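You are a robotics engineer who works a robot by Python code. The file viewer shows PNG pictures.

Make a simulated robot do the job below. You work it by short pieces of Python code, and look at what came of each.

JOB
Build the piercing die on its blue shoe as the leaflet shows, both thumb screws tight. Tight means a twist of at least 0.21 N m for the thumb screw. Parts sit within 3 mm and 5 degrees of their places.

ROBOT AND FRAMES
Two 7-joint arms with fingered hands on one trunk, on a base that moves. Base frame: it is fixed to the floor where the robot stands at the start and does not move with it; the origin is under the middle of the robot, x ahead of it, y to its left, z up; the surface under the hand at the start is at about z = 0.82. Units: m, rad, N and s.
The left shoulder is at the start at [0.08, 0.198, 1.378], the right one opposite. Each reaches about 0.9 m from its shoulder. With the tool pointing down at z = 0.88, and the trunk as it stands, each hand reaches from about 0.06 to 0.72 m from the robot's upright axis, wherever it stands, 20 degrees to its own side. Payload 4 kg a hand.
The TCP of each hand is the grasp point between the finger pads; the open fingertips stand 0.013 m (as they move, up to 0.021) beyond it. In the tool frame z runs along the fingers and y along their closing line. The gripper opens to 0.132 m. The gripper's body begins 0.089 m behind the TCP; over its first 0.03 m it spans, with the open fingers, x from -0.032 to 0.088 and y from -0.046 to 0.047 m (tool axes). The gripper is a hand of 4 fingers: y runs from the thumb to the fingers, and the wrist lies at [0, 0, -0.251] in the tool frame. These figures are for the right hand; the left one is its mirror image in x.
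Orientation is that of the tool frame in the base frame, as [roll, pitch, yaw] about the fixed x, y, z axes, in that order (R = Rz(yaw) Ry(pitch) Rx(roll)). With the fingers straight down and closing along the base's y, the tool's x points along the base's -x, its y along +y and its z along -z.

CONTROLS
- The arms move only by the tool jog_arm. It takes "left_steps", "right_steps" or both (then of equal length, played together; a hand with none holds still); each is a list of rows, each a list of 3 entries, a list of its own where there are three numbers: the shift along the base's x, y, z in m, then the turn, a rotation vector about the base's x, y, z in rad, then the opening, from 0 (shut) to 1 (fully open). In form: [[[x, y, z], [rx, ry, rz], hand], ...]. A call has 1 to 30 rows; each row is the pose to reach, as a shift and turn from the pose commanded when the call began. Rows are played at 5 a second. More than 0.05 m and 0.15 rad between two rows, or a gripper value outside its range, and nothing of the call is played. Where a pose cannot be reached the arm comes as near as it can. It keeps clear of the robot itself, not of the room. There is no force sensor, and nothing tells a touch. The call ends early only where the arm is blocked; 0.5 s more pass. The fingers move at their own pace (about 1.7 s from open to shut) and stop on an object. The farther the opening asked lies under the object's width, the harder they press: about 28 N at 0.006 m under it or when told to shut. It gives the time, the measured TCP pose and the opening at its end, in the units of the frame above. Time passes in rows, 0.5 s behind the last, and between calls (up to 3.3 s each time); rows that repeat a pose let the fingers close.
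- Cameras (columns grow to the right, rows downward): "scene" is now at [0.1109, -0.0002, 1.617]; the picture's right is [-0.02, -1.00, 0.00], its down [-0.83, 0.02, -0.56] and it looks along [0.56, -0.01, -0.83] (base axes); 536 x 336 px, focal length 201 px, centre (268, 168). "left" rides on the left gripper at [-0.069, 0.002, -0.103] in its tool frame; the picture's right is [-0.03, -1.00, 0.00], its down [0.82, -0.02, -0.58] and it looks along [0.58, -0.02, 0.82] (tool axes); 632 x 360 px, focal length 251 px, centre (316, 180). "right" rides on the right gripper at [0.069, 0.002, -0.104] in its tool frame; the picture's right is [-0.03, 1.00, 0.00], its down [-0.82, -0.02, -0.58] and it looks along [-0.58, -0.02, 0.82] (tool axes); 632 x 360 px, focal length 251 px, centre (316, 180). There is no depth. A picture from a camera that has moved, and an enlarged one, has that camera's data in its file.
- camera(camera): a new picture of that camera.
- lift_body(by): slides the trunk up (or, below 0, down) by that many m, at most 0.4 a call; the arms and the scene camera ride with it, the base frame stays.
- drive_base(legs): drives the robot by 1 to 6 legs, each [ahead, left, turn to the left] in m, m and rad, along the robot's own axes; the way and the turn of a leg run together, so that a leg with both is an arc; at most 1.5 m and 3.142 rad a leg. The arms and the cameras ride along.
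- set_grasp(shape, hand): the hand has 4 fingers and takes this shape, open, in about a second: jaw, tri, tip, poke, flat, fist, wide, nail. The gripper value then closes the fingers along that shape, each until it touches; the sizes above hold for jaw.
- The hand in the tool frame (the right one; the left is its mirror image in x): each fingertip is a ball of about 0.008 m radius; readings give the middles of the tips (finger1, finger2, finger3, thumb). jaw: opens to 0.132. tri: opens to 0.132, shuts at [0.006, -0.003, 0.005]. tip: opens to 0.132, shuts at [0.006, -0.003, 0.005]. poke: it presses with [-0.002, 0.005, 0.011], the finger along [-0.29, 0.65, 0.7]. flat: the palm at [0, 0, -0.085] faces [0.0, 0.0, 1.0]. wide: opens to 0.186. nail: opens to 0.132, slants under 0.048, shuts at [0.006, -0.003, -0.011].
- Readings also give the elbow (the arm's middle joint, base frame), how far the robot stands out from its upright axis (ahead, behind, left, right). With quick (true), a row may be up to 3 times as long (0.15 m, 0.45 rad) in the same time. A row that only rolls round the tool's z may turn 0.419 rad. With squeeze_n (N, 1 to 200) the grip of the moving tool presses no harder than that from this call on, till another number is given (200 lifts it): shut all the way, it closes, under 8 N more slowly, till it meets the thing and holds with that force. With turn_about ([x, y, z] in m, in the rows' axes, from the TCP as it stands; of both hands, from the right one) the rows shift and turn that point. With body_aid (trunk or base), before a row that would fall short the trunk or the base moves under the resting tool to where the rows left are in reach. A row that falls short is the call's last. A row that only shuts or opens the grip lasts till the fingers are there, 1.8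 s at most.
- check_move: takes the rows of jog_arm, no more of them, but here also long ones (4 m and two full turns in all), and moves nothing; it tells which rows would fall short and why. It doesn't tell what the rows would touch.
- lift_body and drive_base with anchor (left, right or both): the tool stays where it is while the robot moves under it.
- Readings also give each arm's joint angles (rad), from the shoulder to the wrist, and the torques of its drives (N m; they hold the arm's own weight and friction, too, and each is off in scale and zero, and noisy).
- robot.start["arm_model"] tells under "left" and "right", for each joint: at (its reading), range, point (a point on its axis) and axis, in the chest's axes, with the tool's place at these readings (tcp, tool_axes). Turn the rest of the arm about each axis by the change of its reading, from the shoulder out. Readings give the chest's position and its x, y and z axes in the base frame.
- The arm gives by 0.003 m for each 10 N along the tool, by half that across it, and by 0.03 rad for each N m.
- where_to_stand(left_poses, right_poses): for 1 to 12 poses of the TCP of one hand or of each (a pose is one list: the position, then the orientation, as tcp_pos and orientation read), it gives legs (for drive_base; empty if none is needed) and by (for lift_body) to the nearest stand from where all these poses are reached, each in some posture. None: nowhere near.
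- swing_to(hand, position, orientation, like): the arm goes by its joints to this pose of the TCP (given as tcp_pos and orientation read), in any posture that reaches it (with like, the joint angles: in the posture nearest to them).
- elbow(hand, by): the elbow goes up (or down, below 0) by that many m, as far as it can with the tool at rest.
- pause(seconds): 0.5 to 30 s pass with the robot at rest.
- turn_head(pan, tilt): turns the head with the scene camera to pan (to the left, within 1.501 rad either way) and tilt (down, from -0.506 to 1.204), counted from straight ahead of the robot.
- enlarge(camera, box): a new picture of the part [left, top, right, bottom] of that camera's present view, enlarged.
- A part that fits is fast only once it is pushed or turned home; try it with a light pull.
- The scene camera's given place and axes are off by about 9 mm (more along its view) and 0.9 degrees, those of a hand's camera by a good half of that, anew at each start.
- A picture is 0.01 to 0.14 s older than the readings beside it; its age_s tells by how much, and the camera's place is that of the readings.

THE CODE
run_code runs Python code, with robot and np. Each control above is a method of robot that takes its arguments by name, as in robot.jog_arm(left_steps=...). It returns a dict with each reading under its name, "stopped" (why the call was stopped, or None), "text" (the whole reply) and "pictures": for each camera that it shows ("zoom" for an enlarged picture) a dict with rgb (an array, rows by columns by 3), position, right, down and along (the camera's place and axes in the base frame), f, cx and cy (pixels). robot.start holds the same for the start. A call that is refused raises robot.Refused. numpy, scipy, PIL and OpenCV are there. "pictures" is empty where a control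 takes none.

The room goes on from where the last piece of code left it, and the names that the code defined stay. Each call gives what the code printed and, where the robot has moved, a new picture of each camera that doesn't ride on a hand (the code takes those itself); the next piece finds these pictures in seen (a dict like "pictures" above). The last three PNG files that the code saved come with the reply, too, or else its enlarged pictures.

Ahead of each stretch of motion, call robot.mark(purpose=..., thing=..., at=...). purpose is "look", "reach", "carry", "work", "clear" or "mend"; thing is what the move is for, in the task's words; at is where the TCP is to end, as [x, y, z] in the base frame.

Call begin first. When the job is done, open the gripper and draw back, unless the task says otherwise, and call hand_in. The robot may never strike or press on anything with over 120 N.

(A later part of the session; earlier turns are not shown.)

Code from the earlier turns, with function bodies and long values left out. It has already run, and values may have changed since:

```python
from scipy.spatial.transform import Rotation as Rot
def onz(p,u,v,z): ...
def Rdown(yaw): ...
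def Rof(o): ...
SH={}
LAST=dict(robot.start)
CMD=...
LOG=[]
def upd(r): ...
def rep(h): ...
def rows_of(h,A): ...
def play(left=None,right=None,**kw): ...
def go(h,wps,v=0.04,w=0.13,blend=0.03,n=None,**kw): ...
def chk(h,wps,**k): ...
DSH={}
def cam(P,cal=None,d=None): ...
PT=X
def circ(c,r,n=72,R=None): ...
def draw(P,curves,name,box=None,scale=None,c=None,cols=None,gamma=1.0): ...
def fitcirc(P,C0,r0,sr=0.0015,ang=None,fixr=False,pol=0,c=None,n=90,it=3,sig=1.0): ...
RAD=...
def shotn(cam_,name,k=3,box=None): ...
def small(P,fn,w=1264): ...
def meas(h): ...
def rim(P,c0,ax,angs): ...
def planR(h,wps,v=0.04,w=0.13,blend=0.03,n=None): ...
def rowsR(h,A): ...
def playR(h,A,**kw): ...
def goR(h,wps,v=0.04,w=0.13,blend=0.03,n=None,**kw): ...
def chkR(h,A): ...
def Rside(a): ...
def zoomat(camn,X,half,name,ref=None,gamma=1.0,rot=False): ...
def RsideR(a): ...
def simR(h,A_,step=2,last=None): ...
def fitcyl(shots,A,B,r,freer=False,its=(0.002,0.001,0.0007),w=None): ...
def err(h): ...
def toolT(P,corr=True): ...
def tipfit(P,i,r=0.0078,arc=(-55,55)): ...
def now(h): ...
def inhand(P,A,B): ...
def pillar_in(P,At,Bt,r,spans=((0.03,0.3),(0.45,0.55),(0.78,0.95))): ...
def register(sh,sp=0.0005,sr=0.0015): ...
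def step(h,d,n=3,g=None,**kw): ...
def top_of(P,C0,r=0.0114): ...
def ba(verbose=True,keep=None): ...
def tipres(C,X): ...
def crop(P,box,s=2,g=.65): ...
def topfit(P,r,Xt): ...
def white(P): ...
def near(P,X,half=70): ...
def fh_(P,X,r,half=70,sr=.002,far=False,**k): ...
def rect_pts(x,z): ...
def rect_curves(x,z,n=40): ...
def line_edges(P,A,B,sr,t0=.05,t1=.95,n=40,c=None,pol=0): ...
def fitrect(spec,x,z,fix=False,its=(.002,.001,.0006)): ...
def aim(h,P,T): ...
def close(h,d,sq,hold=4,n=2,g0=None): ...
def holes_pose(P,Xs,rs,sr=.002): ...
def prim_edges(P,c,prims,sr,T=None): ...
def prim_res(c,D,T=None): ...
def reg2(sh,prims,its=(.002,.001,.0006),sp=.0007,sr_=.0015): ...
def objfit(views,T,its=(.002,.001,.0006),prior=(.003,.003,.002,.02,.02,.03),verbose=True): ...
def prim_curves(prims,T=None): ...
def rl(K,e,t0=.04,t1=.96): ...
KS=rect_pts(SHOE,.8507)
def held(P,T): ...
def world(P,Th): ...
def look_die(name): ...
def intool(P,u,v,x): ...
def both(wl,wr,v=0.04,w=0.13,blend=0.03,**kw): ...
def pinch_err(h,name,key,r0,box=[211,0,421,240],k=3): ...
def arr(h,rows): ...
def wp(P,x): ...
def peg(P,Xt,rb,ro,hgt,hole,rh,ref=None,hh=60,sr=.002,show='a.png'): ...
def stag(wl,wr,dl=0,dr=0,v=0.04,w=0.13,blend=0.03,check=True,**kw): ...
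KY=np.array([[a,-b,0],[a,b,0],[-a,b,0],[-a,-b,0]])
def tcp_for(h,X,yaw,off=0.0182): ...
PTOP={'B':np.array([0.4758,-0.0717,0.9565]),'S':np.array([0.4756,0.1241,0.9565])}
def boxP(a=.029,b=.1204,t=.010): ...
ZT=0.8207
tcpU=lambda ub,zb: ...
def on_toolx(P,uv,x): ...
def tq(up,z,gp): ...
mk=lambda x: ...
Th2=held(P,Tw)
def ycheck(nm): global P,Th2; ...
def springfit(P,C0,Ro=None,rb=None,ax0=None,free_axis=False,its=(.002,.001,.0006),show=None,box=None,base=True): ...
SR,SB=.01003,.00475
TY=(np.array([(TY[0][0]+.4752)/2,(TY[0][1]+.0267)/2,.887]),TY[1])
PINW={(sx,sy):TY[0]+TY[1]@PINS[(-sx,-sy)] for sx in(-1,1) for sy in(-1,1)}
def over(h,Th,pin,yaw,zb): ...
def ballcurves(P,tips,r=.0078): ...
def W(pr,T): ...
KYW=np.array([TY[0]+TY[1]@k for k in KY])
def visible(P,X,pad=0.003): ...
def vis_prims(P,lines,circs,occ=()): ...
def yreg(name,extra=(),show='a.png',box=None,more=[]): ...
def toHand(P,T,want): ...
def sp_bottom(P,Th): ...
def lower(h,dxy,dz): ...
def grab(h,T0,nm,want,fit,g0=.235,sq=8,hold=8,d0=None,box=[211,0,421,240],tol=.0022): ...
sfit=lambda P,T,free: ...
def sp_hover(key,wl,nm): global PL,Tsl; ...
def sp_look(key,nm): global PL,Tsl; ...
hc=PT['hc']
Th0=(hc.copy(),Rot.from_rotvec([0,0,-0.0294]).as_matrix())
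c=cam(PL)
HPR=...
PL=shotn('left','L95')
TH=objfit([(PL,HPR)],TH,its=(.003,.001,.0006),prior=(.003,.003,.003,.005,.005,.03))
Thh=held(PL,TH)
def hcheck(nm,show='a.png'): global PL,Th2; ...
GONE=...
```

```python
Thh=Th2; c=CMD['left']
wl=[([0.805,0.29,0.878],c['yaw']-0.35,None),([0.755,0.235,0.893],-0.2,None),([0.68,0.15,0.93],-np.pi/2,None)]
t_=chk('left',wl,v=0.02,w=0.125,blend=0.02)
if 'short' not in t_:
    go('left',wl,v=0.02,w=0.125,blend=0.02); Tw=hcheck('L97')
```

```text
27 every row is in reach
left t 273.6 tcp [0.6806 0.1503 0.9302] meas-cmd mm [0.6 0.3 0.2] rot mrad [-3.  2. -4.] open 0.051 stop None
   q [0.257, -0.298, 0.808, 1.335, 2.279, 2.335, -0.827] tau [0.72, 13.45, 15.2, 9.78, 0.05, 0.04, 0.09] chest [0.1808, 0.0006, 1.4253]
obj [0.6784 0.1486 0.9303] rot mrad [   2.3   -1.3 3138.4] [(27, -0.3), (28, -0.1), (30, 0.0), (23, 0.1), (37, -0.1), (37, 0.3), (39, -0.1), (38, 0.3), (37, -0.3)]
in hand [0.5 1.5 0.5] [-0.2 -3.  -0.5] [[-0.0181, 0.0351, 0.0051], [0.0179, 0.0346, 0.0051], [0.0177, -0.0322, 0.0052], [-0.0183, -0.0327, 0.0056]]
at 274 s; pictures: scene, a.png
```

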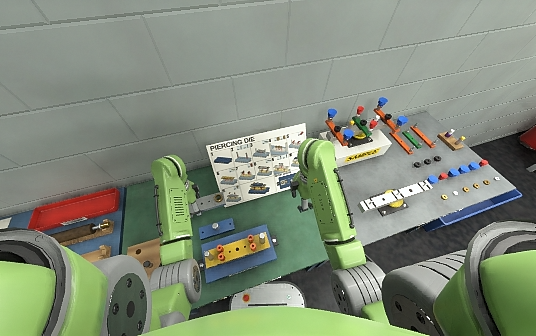

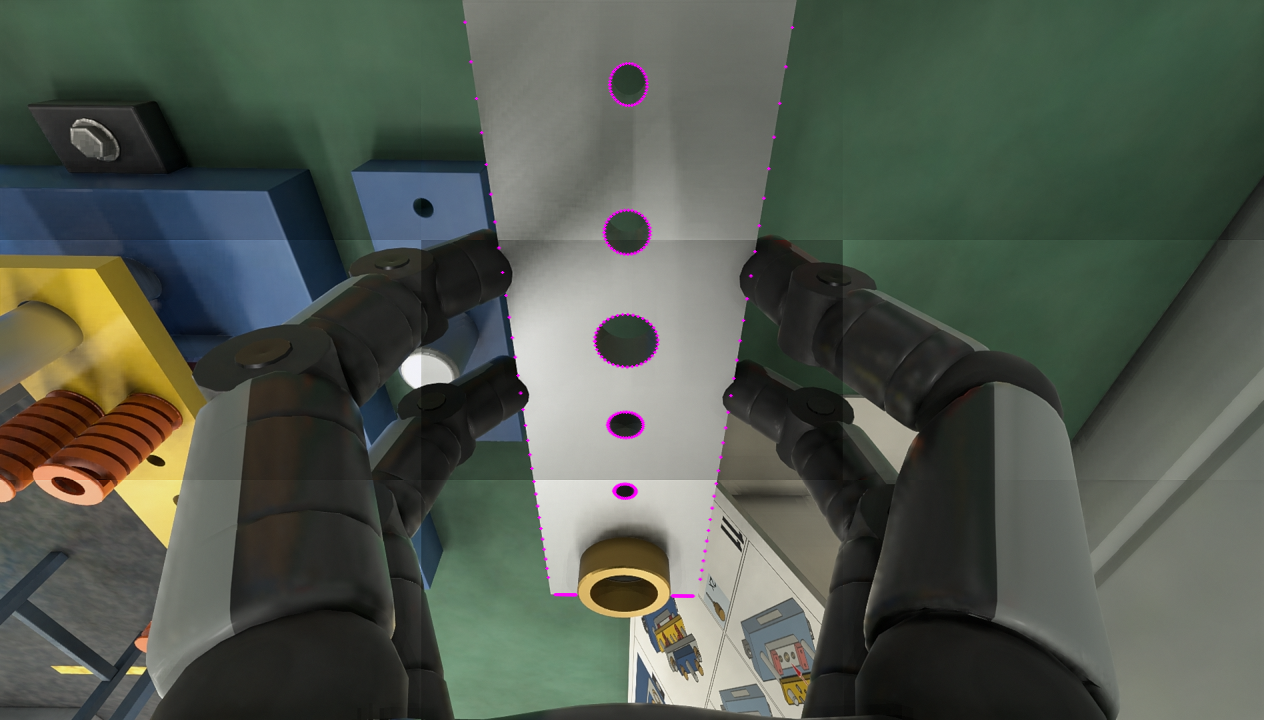

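```python
Thh=Th2
S=SH['S93']; DSH['S93']=DSH['S75'].copy()
reg2('S93',[rl(KS,0,.05,.8),rl(KS,1,.3,.7),rl(KS,3,.05,.95),('c',PT['tl'],.0036),('c',PT['tr'],.0036),('c',TY[0],.0066),('l',KYW[0],KYW[1],.4,.95),('l',KYW[1],KYW[2],.05,.6)],(.002,.0015,.001),sp=.002,sr_=.002)
for k,r0 in(('B',.0094),('S',.0072)):
    f=fitcirc(S,PTOP[k],r0,.0012); print(k,np.round((f['C']-PTOP[k])*1e3,2),f['r'],f['inl'])
for k in PINW:
    f=fitcirc(S,PINW[k]+[0,0,.026],SB,.0012); print(k,np.round((f['C']-PINW[k])*1e3,2),round(f['r'],4),f['inl'])
Rwh=Rot.from_rotvec([0,0,np.pi+0.0005]).as_matrix(); Rt=Rwh@Thh[1].T
ctr=np.array([0.4752,0.0263,0.9565+0.014+0.007]); pt=ctr-Rt@Thh[0]; print(pt,Rot.from_matrix(Rt@Rdown(-np.pi/2).T).as_rotvec())
Rt=Rot.from_rotvec([0,0,0.003]).as_matrix()@Rt
wps=[([0.62,0.09,0.975],None,None),([0.55,0.04,0.99],Rt,None),([pt[0]+0.004,pt[1],0.988],None,None),(pt,None,None)]
A=planR('left',wps,v=0.022,w=0.06,blend=0.02); t_=robot.check_move(left_steps=rowsR('left',A))['text'].split('\n')[0]; print(len(A),t_)
if 'short' not in t_:
    playR('left',A); Tw=hcheck('L98',None)
    draw(PL,prim_curves(HPR,Tw)+prim_curves([rl(KS,e) for e in range(4)]),'a.png')
    S=zoomat('scene',np.array([0.4756,-0.04,0.95]),28,'b.png'); S['name']='S98'; SH['S98']=S
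    PR=shotn('right','R98'); small(PR,'c.png')
```

```text
reg2 S93 [-0.3  0.1 -0.8 -0.2  0.5 -0.4] 0 [(30, 0.1), (30, -0.0), (29, -0.1), (30, -0.2), (33, -0.2), (37, -0.1), (16, -0.0), (22, 0.2)]
B [-0.41 -0.09  0.  ] 0.009428948137394274 0.9444444444444444
S [-0.16 -0.15  0.  ] 0.007621497999928018 0.8
(-1, -1) [-0.71 -0.69 26.  ] 0.0047 0.9555555555555556
(-1, 1) [ 0.28  0.64 26.  ] 0.0047 1.0
(1, -1) [ 0.01  0.03 26.  ] 0.0047 0.9444444444444444
(1, 1) [-0.02 -0.32 26.  ] 0.0047 0.9555555555555556
[0.4767 0.0268 0.978 ] [-0.0051  0.0016 -0.0024]
14 every row is in reach
left t 277.4 tcp [0.4765 0.0268 0.9765] meas-cmd mm [-0.2  0.  -1.5] rot mrad [ 1.  0. -1.] open 0.051 stop None
   q [-0.401, -0.815, 0.845, 1.932, 2.107, 2.567, -0.34] tau [-0.12, 3.75, 11.7, 9.56, 0.07, -0.06, 0.04] chest [0.1791, -0.0002, 1.4285]
obj [0.4748 0.025  0.9755] rot mrad [   -0.6     0.2 -3138.2] [(28, -0.2), (28, -0.2), (30, 0.1), (30, 0.0), (38, -0.1), (37, 0.2), (40, -0.1), (40, 0.3), (39, -0.3)]
in hand [0.5 1.5 1. ] [ 1.9  1.1 -0.3] [[-0.0181, 0.0351, 0.0051], [0.0179, 0.0346, 0.0051], [0.0177, -0.0322, 0.0052], [-0.0183, -0.0327, 0.0056]]
at 277 s; pictures: scene, a.png, b.png, c.png
```

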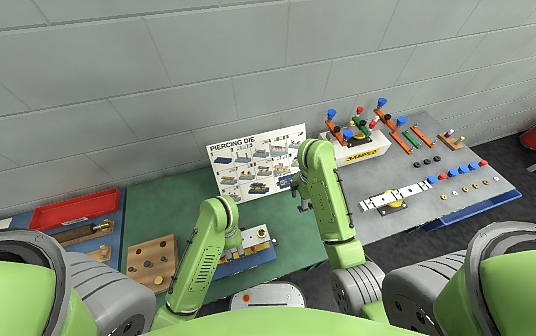

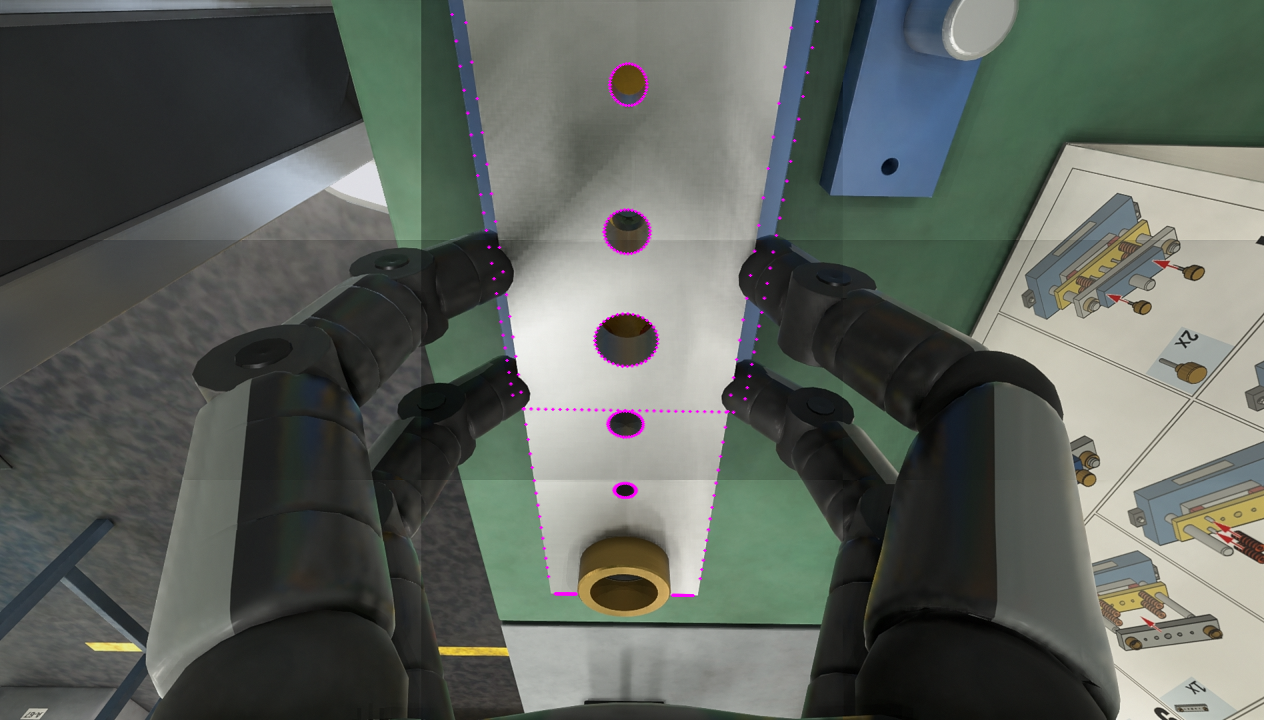

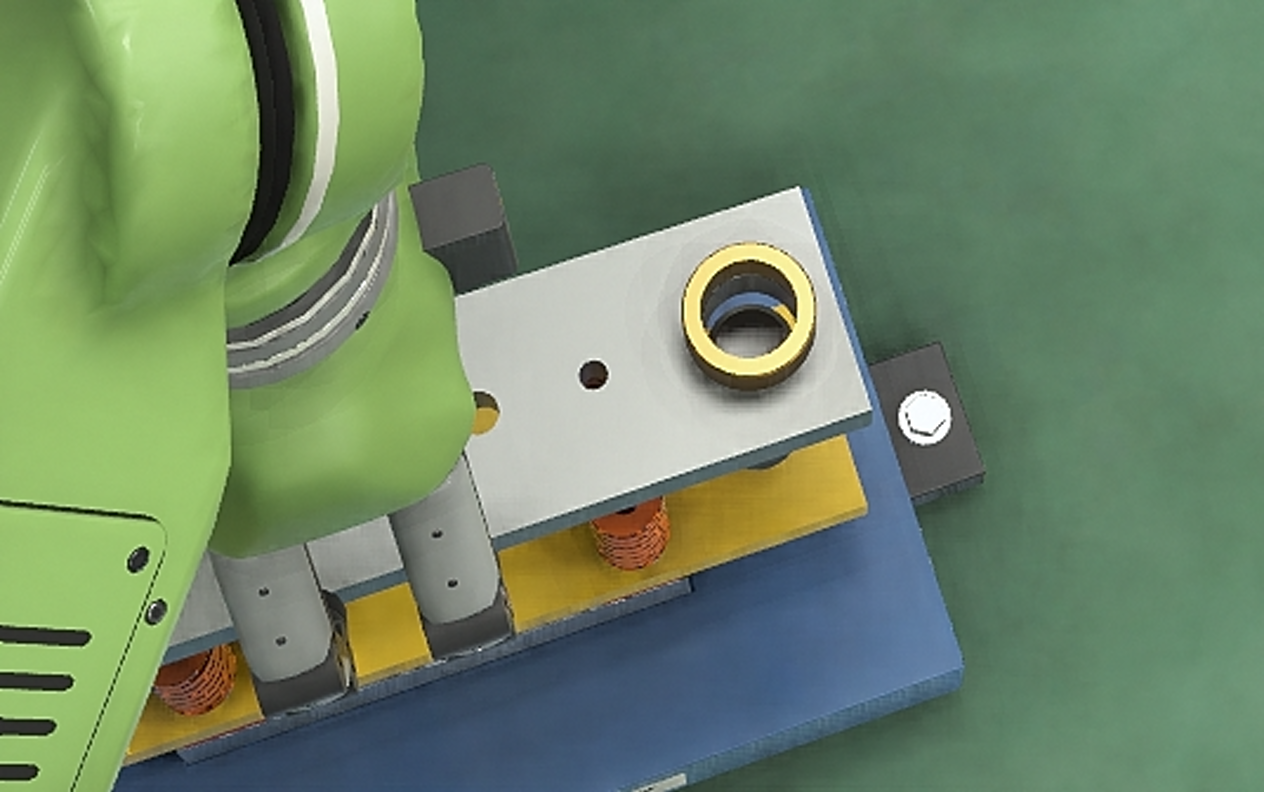

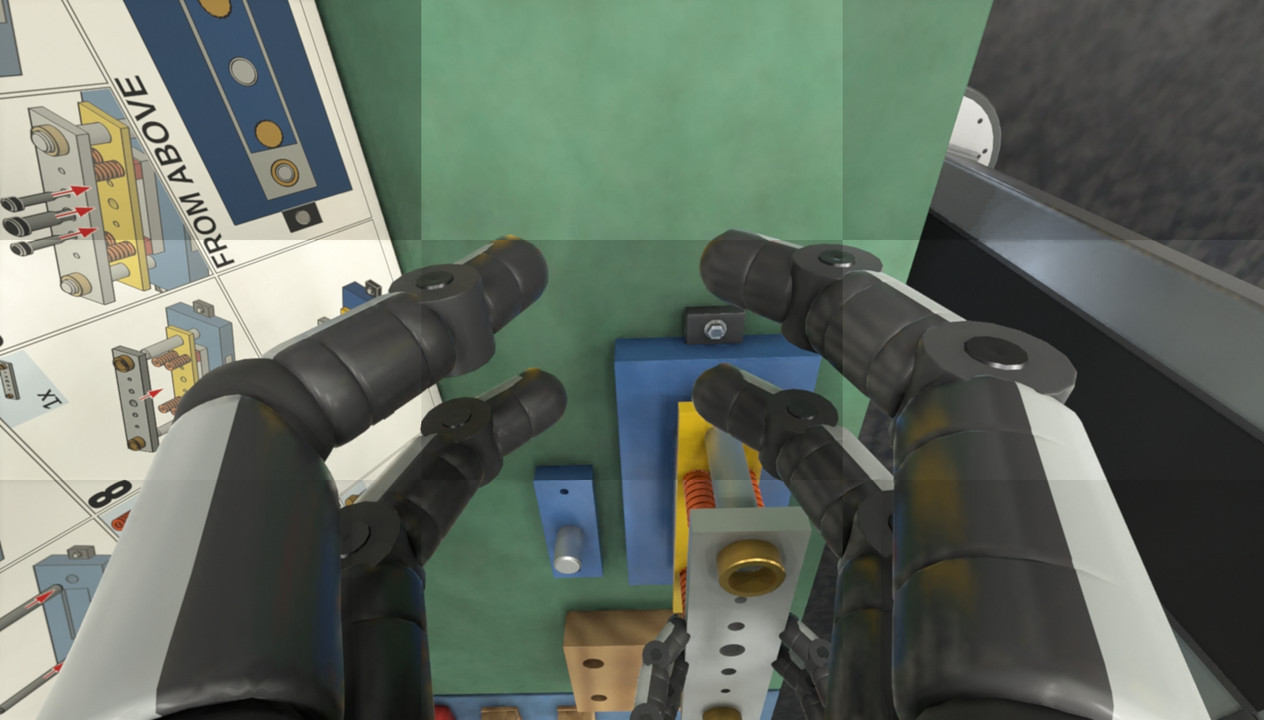

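```python
Thh=Th2
reg2('L98',[rl(KS,2,.25,.52),rl(KS,0,.48,.75),('c',PT['tr'],.0036)],(.002,.001,.0007),sp=.0012,sr_=.002)
Tw=world(PL,Thh); print('L98',Tw[0],Rot.from_matrix(Tw[1]@Rwh.T).as_rotvec())
for k,hh in(('S',-.098),('B',.098)): print(k,np.round((Tw[0]+Tw[1]@[0,hh,-.014]-PTOP[k])*1e3,1))
S=SH['S98']; DSH['S98']=DSH['S93'].copy()
reg2('S98',[rl(KS,3,.05,.45),('l',KYW[0],KYW[1],.6,.97),('l',KYW[1],KYW[2],.03,.3),rl(KS,2,.75,.97)],(.002,.0015,.001),sp=.0015,sr_=.0015)
hpS=[('l',KY[0],KY[1],.7,.97),('l',KY[2],KY[3],.03,.3),('l',KY[1],KY[2],.1,.9),('c',[0,.058,0],.0035)]
Ts=objfit([(S,hpS)],Tw,its=(.003,.0015,.001),prior=(.003,.003,.0003,.001,.001,.01))
print(np.round((Ts[0]+Ts[1]@[0,.098,-.014]-PTOP['B'])*1e3,1))
draw(S,prim_curves(hpS+[('c',[0,.098,-.014],.0116),('c',[0,.098,.012],.0116)],Ts)+[circ(PTOP['B'],.0094,30),circ(PTOP['B']-[0,0,.003],.0114,30)],'b.png',box=[230,60,400,230],gamma=.7);
```

```text
reg2 L98 [ 1.1 -0.4 -0.6  0.9 -1.3 -0.4] 0 [(27, 0.0), (24, 0.0), (29, -0.6)]
L98 [0.4758 0.0258 0.9757] [0.001  0.0016 0.0025]
S [-0.1 -0.2  5.3]
B [ 0.2 -0.4  5.1]
reg2 S98 [ 0.6  0.  -0.  -0.5  0.   1.1] 0 [(28, -0.1), (13, -0.1), (30, 0.2), (30, 0.0)]
obj [0.4757 0.026  0.9756] rot mrad [   -2.4     1.8 -3139.1] [(30, -0.1), (30, -0.1), (25, 0.3), (34, 0.1)]
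[ 0.1 -0.2  5. ]
at 277 s; pictures: b.png
```

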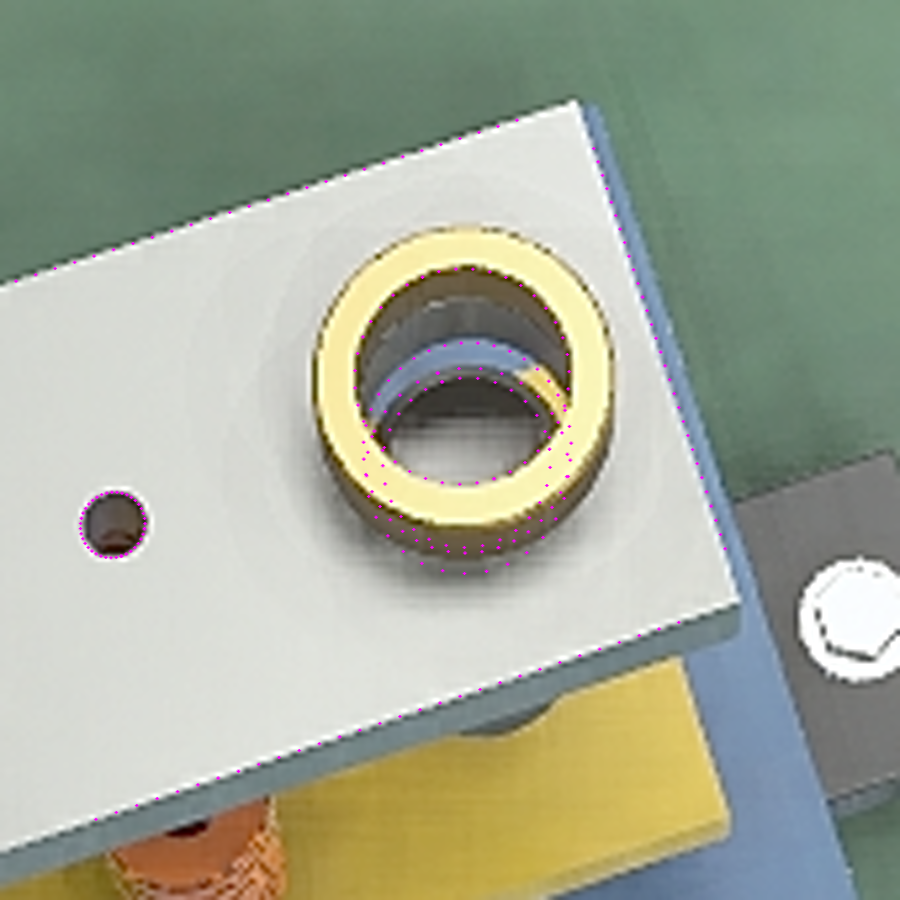

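```python
play(left=arr('left',[([-.0001,.0001,-z],None) for z in(.002,.005,.008,.011,.014)]))
Tw=hcheck('L99'); S=zoomat('scene',np.array([0.4756,-0.04,0.95]),28,'b.png')
```

```text
left t 278.6 tcp [0.4757 0.0285 0.9634] meas-cmd mm [-0.9  1.6 -0.6] rot mrad [ 1.  0. -1.] open 0.051 stop None
   q [-0.398, -0.787, 0.777, 1.944, 2.155, 2.506, -0.295] tau [0.0, 3.32, 11.26, 9.83, 0.04, -0.01, 0.06] chest [0.179, -0.0002, 1.4285]
obj [0.4737 0.0275 0.9617] rot mrad [  -0.6    2.1 3141.5] [(27, -0.2), (27, -0.2), (30, 0.0), (30, 0.0), (38, -0.1), (36, 0.2), (38, -0.1), (34, 0.3), (39, -0.3)]
in hand [0.6 1.5 1. ] [-0.1  0.8 -0.2] [[-0.0181, 0.0351, 0.0051], [0.0179, 0.0346, 0.0051], [0.0177, -0.0322, 0.0052], [-0.0183, -0.0327, 0.0056]]
at 279 s; pictures: scene, a.png, b.png
```

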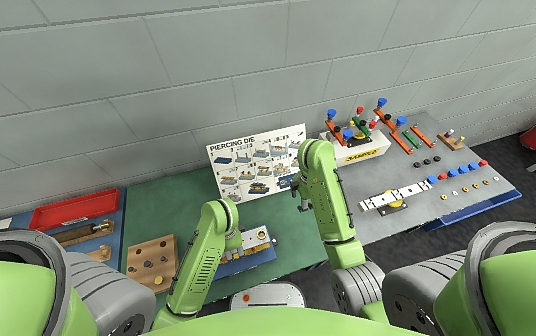

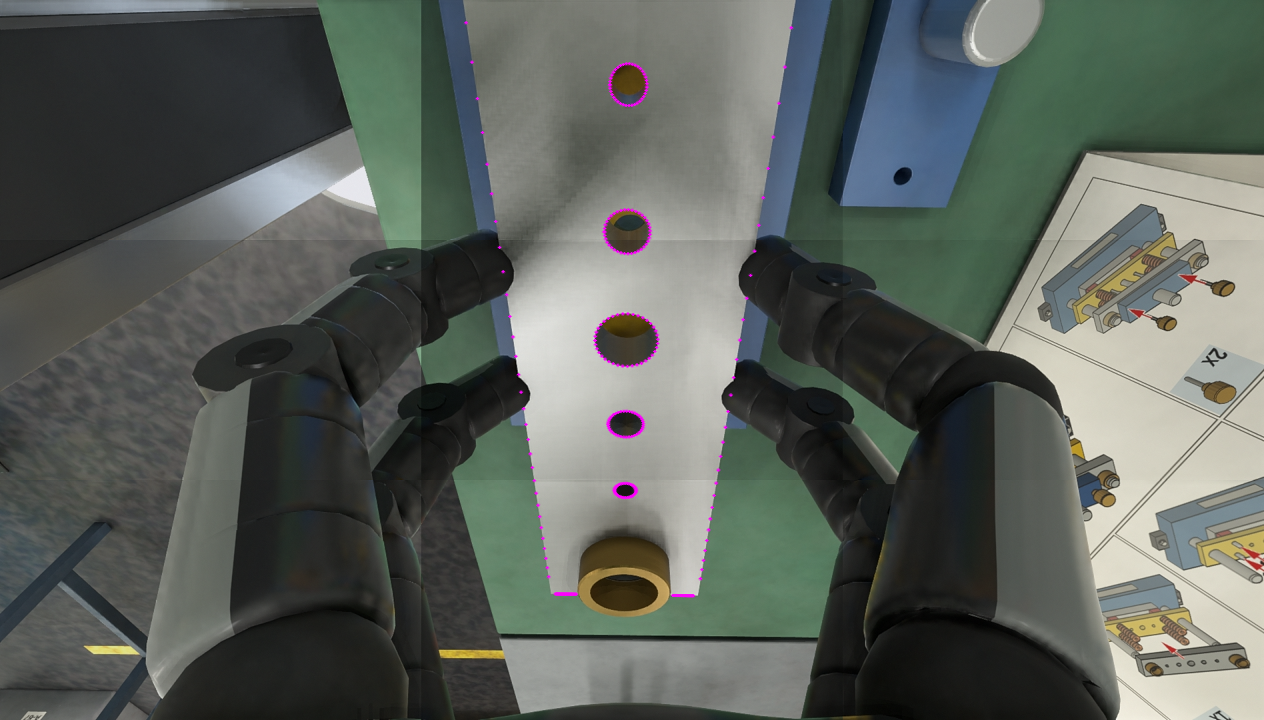

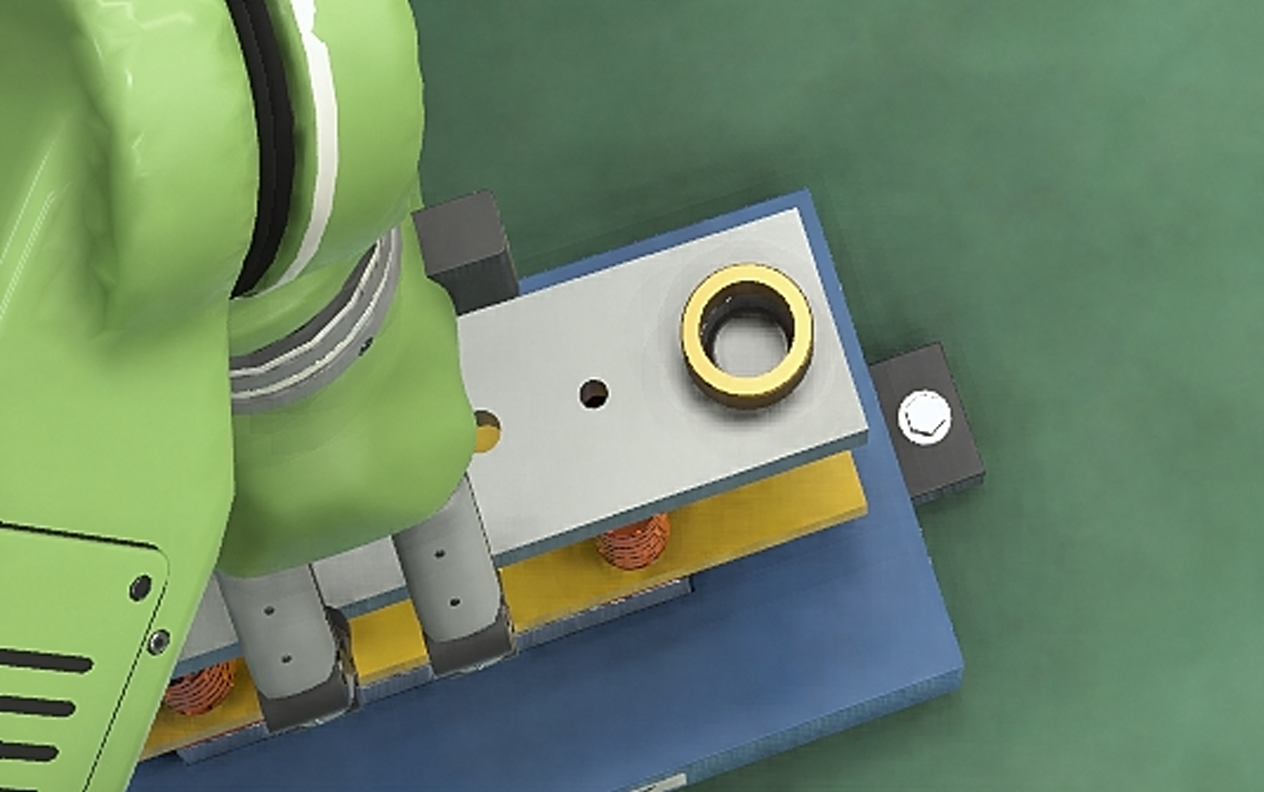

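```python
Thh=Th2
robot.mark(purpose='carry',thing='punch holder',at=[0.4767,0.0268,0.94])
play(left=arr('left',[([.0002,-.0003,-z],None) for z in(.003,.008,.013,.018,.022,.0245,.0258)]))
Tw=hcheck('L100',None); reg2('L100',[rl(KS,2,.25,.52),rl(KS,0,.48,.75),('c',PT['tr'],.0036)],(.002,.001,.0007),sp=.0012,sr_=.002); print(world(PL,Th2)[0])
small(PL,'a.png'); S=zoomat('scene',np.array([0.4756,-0.02,0.93]),28,'b.png')
```

```text
left t 280.2 tcp [0.4771 0.0266 0.94  ] meas-cmd mm [0.3 0.  1.8] rot mrad [ 1.  0. -1.] open 0.051 stop None
   q [-0.4, -0.733, 0.674, 1.939, 2.236, 2.398, -0.213] tau [-0.59, 3.23, 10.15, 8.45, 0.27, 0.15, 0.01] chest [0.1786, -0.0, 1.4286]
obj [0.4762 0.0257 0.9389] rot mrad [   -0.4     2.7 -3138.5] [(29, -0.2), (26, -0.2), (30, 0.0), (30, -0.0), (38, -0.1), (38, 0.2), (40, -0.1), (34, 0.3), (39, -0.3)]
in hand [0.5 1.5 0.9] [-1.1 -1.8  0. ] [[-0.0181, 0.0351, 0.0051], [0.0179, 0.0346, 0.0051], [0.0177, -0.0322, 0.0052], [-0.0183, -0.0327, 0.0056]]
reg2 L100 [-0.5 -0.3 -0.1 -0.6  0.2  0.5] 0 [(27, 0.0), (23, -0.1), (21, -0.5)]
[0.4757 0.026  0.9388]
at 280 s; pictures: scene, a.png, b.png
```

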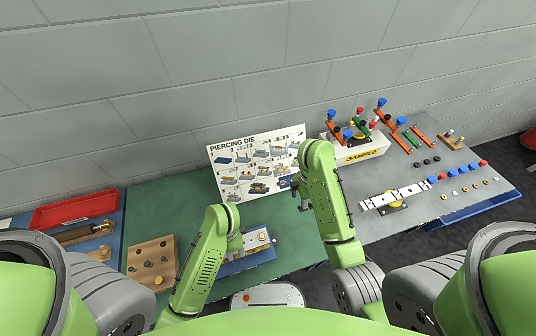

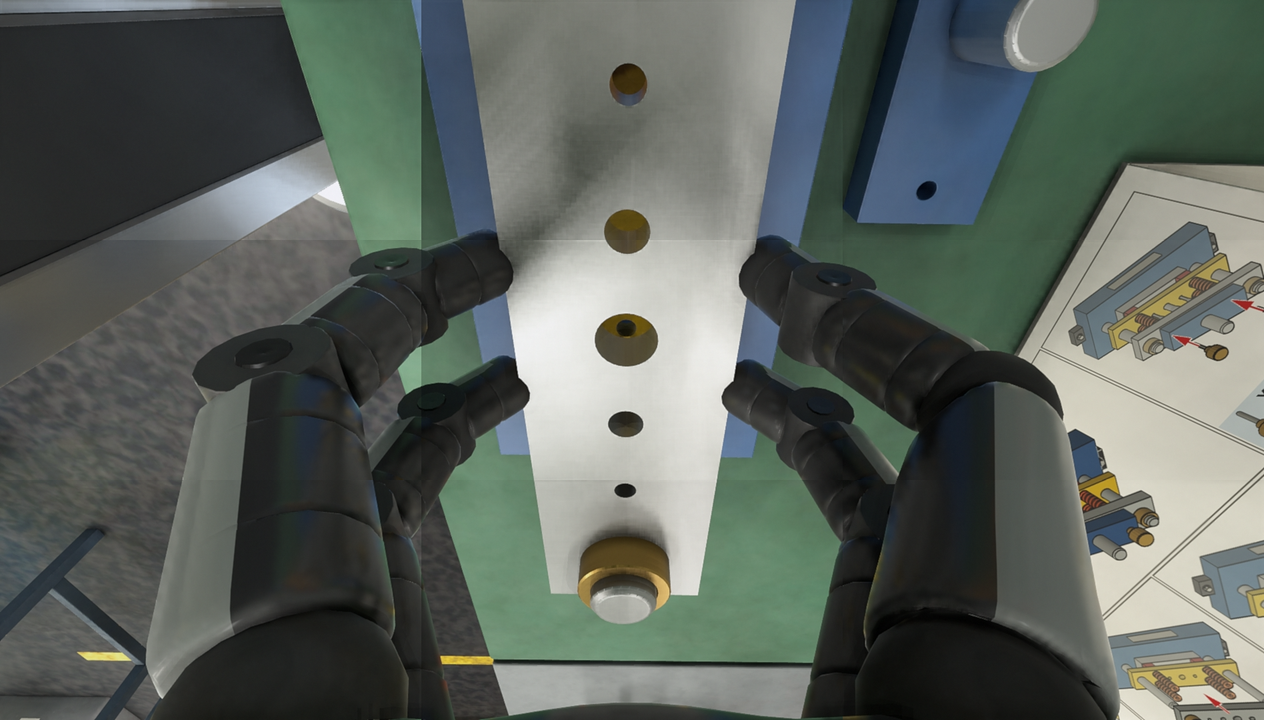

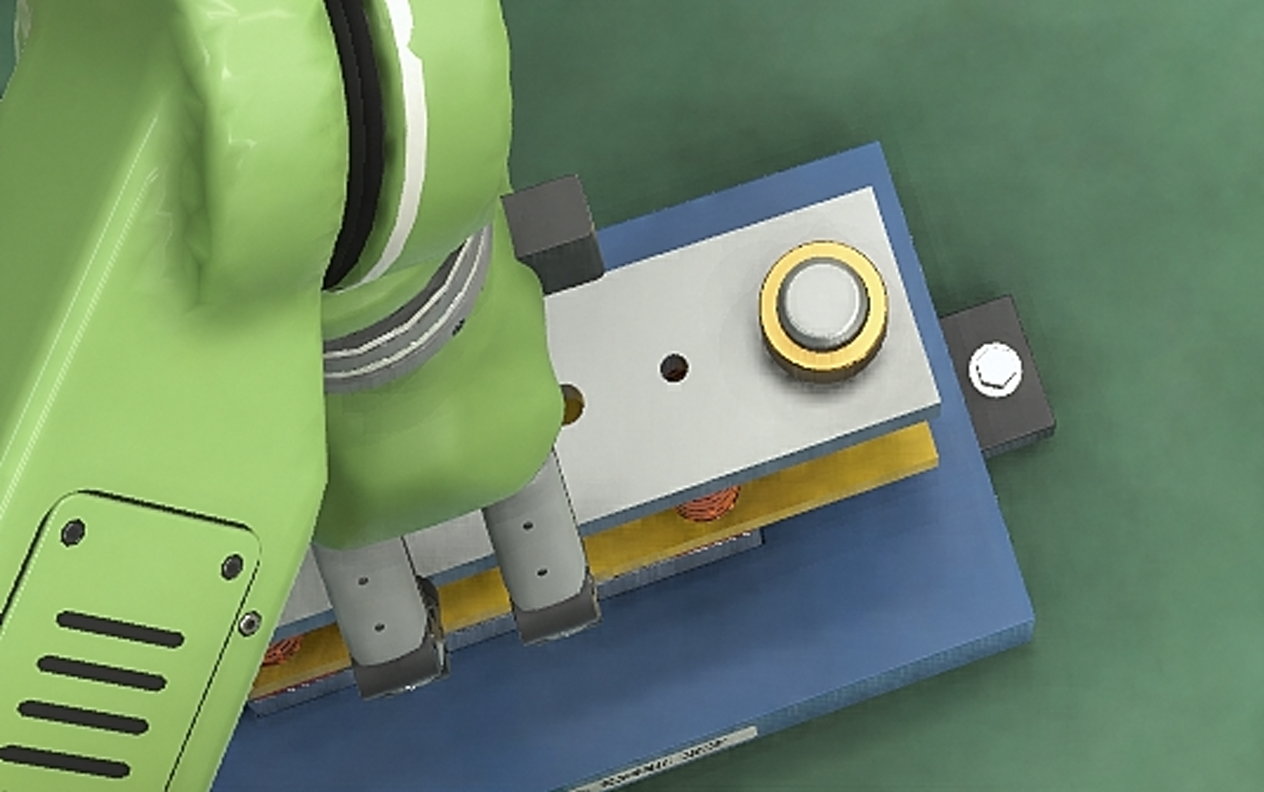

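```python
robot.mark(purpose='clear',thing='punch holder',at=[0.4767,0.0268,0.985])
play(left=np.vstack([arr('left',[([0,0,0.0005],.56),([0,0,0.001],.56)]),arr('left',[([0,0,z],.56) for z in(.008,.024,.040,.047)])]))
bc=LAST['robot x, y, heading']; print(bc)
def emu(b,wps):
    out=[]
    for p,y,g in wps:
        q=Rot.from_rotvec([0,0,bc[2]-b[2]]).as_matrix()@(np.array(p)-[b[0],b[1],0])+[bc[0],bc[1],0]; out.append((q,y-b[2]+bc[2],g))
    return out
h=-np.pi/2
seq=[([0.476,0.027,0.985],h,None),([0.524,0.272,0.95],h,None),([0.524,0.272,0.89],h,None),([0.524,0.272,0.98],h,None),([0.476,0.037,1.03],h,None),([0.476,0.037,0.95],h,None),([0.524,0.382,0.97],h,None),([0.524,0.382,0.89],h,None),([0.524,0.382,0.98],h,None),([0.476,-0.02,1.03],h,None),([0.596,0.093,0.9],h,None),([0.596,0.093,0.835],h,None),([0.476,0.026,0.99],h,None),([0.46,0.362,0.95],h,None),([0.46,0.362,0.88],h,None),([0.46,0.362,0.95],h,None),([0.476,0.066,1.04],h,None),([0.476,-0.05,1.04],h,None)]
for b in[(0.0,0,0),(0.03,0.0,0),(0.05,0.0,0),(0.03,0.05,0),(0.06,0.03,0.1),(0.08,0.0,0.2)]:
    W_=emu(b,seq); c=CMD['left']; A=np.array([np.r_[p,y,c['g']] for p,y,g in W_])
    for i in(0,):
        try: print(b,robot.check_move(left_steps=rows_of('left',A[:9]))['text'].split('\n')[0][:150],'|',robot.check_move(left_steps=rows_of('left',A[[0,9,10,11,12,13,14,15,16,17]]))['text'].split('\n')[0][:150])
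        except Exception as e: print(b,e)
S=zoomat('scene',np.array([0.50,0.34,0.87]),24,'b.png'); S['name']='S101'; SH['S101']=S
PL=shotn('left','L101'); small(PL,'a.png')
```

```text
left t 283.4 tcp [0.4772 0.0235 0.9861] meas-cmd mm [ 0.4 -3.1  0.9] rot mrad [ 1.  0. -1.] open 0.0741 stop None
   q [-0.403, -0.827, 0.892, 1.918, 2.068, 2.616, -0.379] tau [0.38, 0.06, 7.54, 5.46, 0.02, 0.0, 0.02] chest [0.178, 0.0005, 1.4277]
[0.176, 0.001, -0.295]
(0.0, 0, 0) every row is in reach | every row is in reach
(0.03, 0.0, 0) every row is in reach | left hand would fall short: row 10 (row 10: the arm would meet the other arm; short by 0.009 m and 0.0 rad; the last pose is in reach with the trunk m
(0.05, 0.0, 0) every row is in reach | left hand would fall short: row 10 (row 10: the arm would meet the other arm; short by 0.021 m and 0.0 rad; no clear posture reaches the last pose fro
(0.03, 0.05, 0) every row is in reach | left hand would fall short: row 2, 10 (row 2: the arm would meet the other arm; short by 0.029 m and 0.0 rad; no clear posture reaches the last pose f
(0.06, 0.03, 0.1) left hand would fall short: row 1, 5, 6 (row 1: the arm would meet the other arm; short by 0.005 m and 0.017 rad; another posture of the arm reaches t | left hand would fall short: row 1, 2, 3, 5, 10 (row 1: the arm would meet the other arm; short by 0.005 m and 0.017 rad; no clear posture reaches the 
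(0.08, 0.0, 0.2) left hand would fall short: row 1, 5, 6, 7 (row 1: the arm would meet the other arm; short by 0.02 m and 0.052 rad; another posture of the arm reaches | left hand would fall short: row 1, 2, 3, 5, 10 (row 1: the arm would meet the other arm; short by 0.02 m and 0.052 rad; no clear posture reaches the l
at 283 s; pictures: scene, b.png, a.png
```

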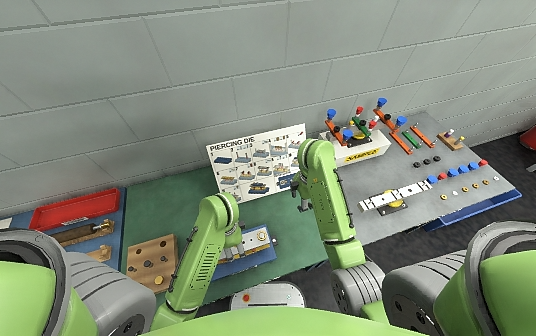

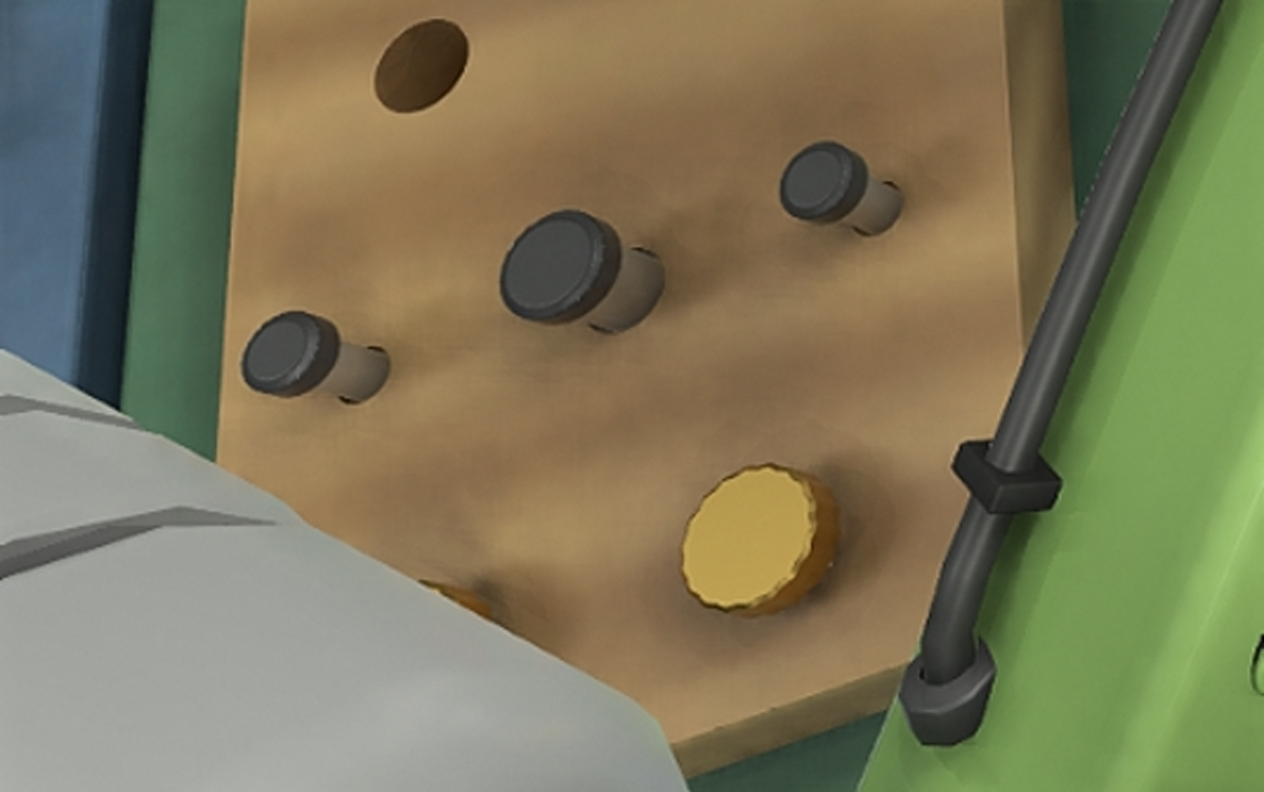

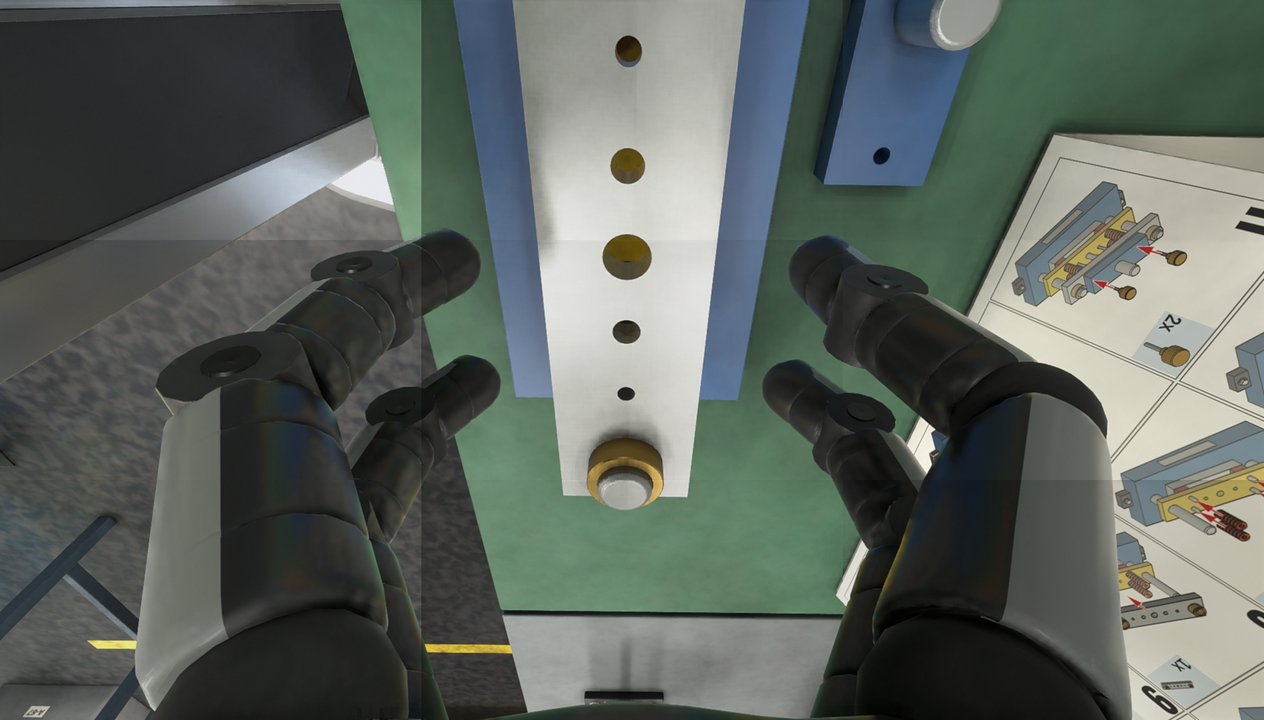

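```python
reg2('L101',[rl(KS,2,.25,.5),rl(KS,0,.5,.75),rl(KS,2,.6,.97),rl(KS,0,.03,.4),('c',PT['tr'],.0036)],(.002,.001,.0007),sp=.0012,sr_=.002)
TH=objfit([(PL,HPR)],(np.array([.4757,.026,.9388]),Rwh),its=(.002,.001,.0006),prior=(.002,.002,.001,.003,.003,.01))
th=-bc[2]; dW=np.array([0.02-bc[0],0-bc[1]]); dR=np.array([[np.cos(th),-np.sin(th)],[np.sin(th),np.cos(th)]])@dW
Mx=np.array([[np.sin(th),-(1-np.cos(th))],[1-np.cos(th),np.sin(th)]])/th; leg=np.linalg.solve(Mx,dR); print(dR,leg)
robot.mark(purpose='reach',thing='punches',at=[0.5247,0.272,0.90])
r=robot.drive_base(legs=[[float(leg[0]),float(leg[1]),float(th)]],anchor='both'); upd(r); print(r['text'][:300]); print(LAST['robot x, y, heading'])
rep('left'); rep('right')
```

```text
reg2 L101 [ 0.6 -1.2 -0.3 -3.  -1.5 -0.7] 0 [(29, -0.1), (25, -0.0), (25, 0.1), (24, 0.1), (27, -0.8)]
obj [0.4759 0.026  0.9388] rot mrad [   -3.1     1.1 -3139.2] [(26, -0.2), (28, -0.2), (30, 0.0), (30, 0.1), (37, -0.1), (36, 0.2), (38, 0.1), (35, 0.3), (38, -0.0)]
[-0.149  -0.0463] [-0.1547 -0.024 ]
time: 287.6
left_tcp_pos: [0.4829, 0.0247, 0.986]
left_orientation: [-3.141, -0.009, -1.572]
left_opening: 0.0741
left_shape: tri
left_fingertips: [[-0.0177, 0.0453, 0.0051], [0.0172, 0.045, 0.0048], [0.0178, -0.0452, 0.0047], [-0.018, -0.0451, 0.005]]
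left_joint angles: [-0.426, -0.138, 0.85, 1.241
[0.0272, -0.0015, -0.003]
left t 287.6 tcp [0.4829 0.0247 0.986 ] meas-cmd mm [ 6.1 -1.9  0.8] rot mrad [-4. -2. -2.] open 0.0741 stop None
   q [-0.426, -0.138, 0.85, 1.241, 2.133, 2.541, -0.588] tau [0.34, 10.48, 10.44, 5.42, 0.08, -0.11, 0.05] chest [0.0288, -0.0036, 1.4272]
right t 287.6 tcp [ 0.5349 -0.2394  1.0307] meas-cmd mm [4.9 0.6 0.7] rot mrad [-4.  1.  3.] open 0.0343 stop None
   q [0.091, -0.188, 1.22, 0.904, 2.147, 2.51, -1.087] tau [-1.1, 11.45, 12.17, 6.83, 0.03, 0.06, -0.31] chest [0.0288, -0.0036, 1.4272]
at 288 s; pictures: scene
```

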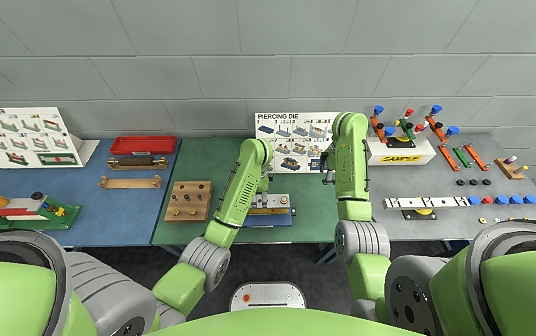

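```python
for h in CMD:
    CMD[h]['p']=meas(h); CMD[h]['R']=Rof(LAST[h+'_orientation'])
print({k:PT[k] for k in('pu_b','pu_l','pu_r','sc_l')},{k:RAD.get(k) for k in('pu_b','pu_l','pu_r','sc_l')})
R0=Rdown(-np.pi/2)
hp=tcp_for('left',PT['pu_r'],-np.pi/2); hp[2]=0.91
wps=[([0.505,0.15,0.99],R0,.35),([hp[0],hp[1],0.96],None,.24),(hp,None,None)]
A=planR('left',wps,v=0.04,blend=0.03); t_=robot.check_move(left_steps=rowsR('left',A))['text'].split('\n')[0]; print(len(A),t_)
if 'short' not in t_:
    playR('left',A)
    PL=shotn('left','L102'); small(PL,'a.png'); S=zoomat('scene',np.array([0.4756,0.0262,0.93]),28,'b.png'); S['name']='S102'; SH['S102']=S
    draw(SH['R79'],[],'c.png',box=[720,880,1080,1080]);
```

```text
{'pu_b': array([0.5249, 0.3449, 0.8928]), 'pu_l': array([0.5249, 0.3997, 0.8925]), 'pu_r': array([0.5253, 0.2903, 0.8925]), 'sc_l': array([0.4602, 0.3796, 0.8823])} {'pu_b': None, 'pu_l': None, 'pu_r': None, 'sc_l': None}
9 every row is in reach
left t 289.8 tcp [0.5245 0.2718 0.9112] meas-cmd mm [-0.8 -0.3  1.2] rot mrad [-1.  3. -0.] open 0.031 stop None
   q [0.183, -0.054, 0.679, 1.122, 2.384, 2.173, -0.944] tau [0.27, 10.24, 10.36, 6.3, 0.09, -0.11, 0.07] chest [0.0295, -0.0023, 1.4271]
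at 290 s; pictures: scene, a.png, b.png, c.png
```

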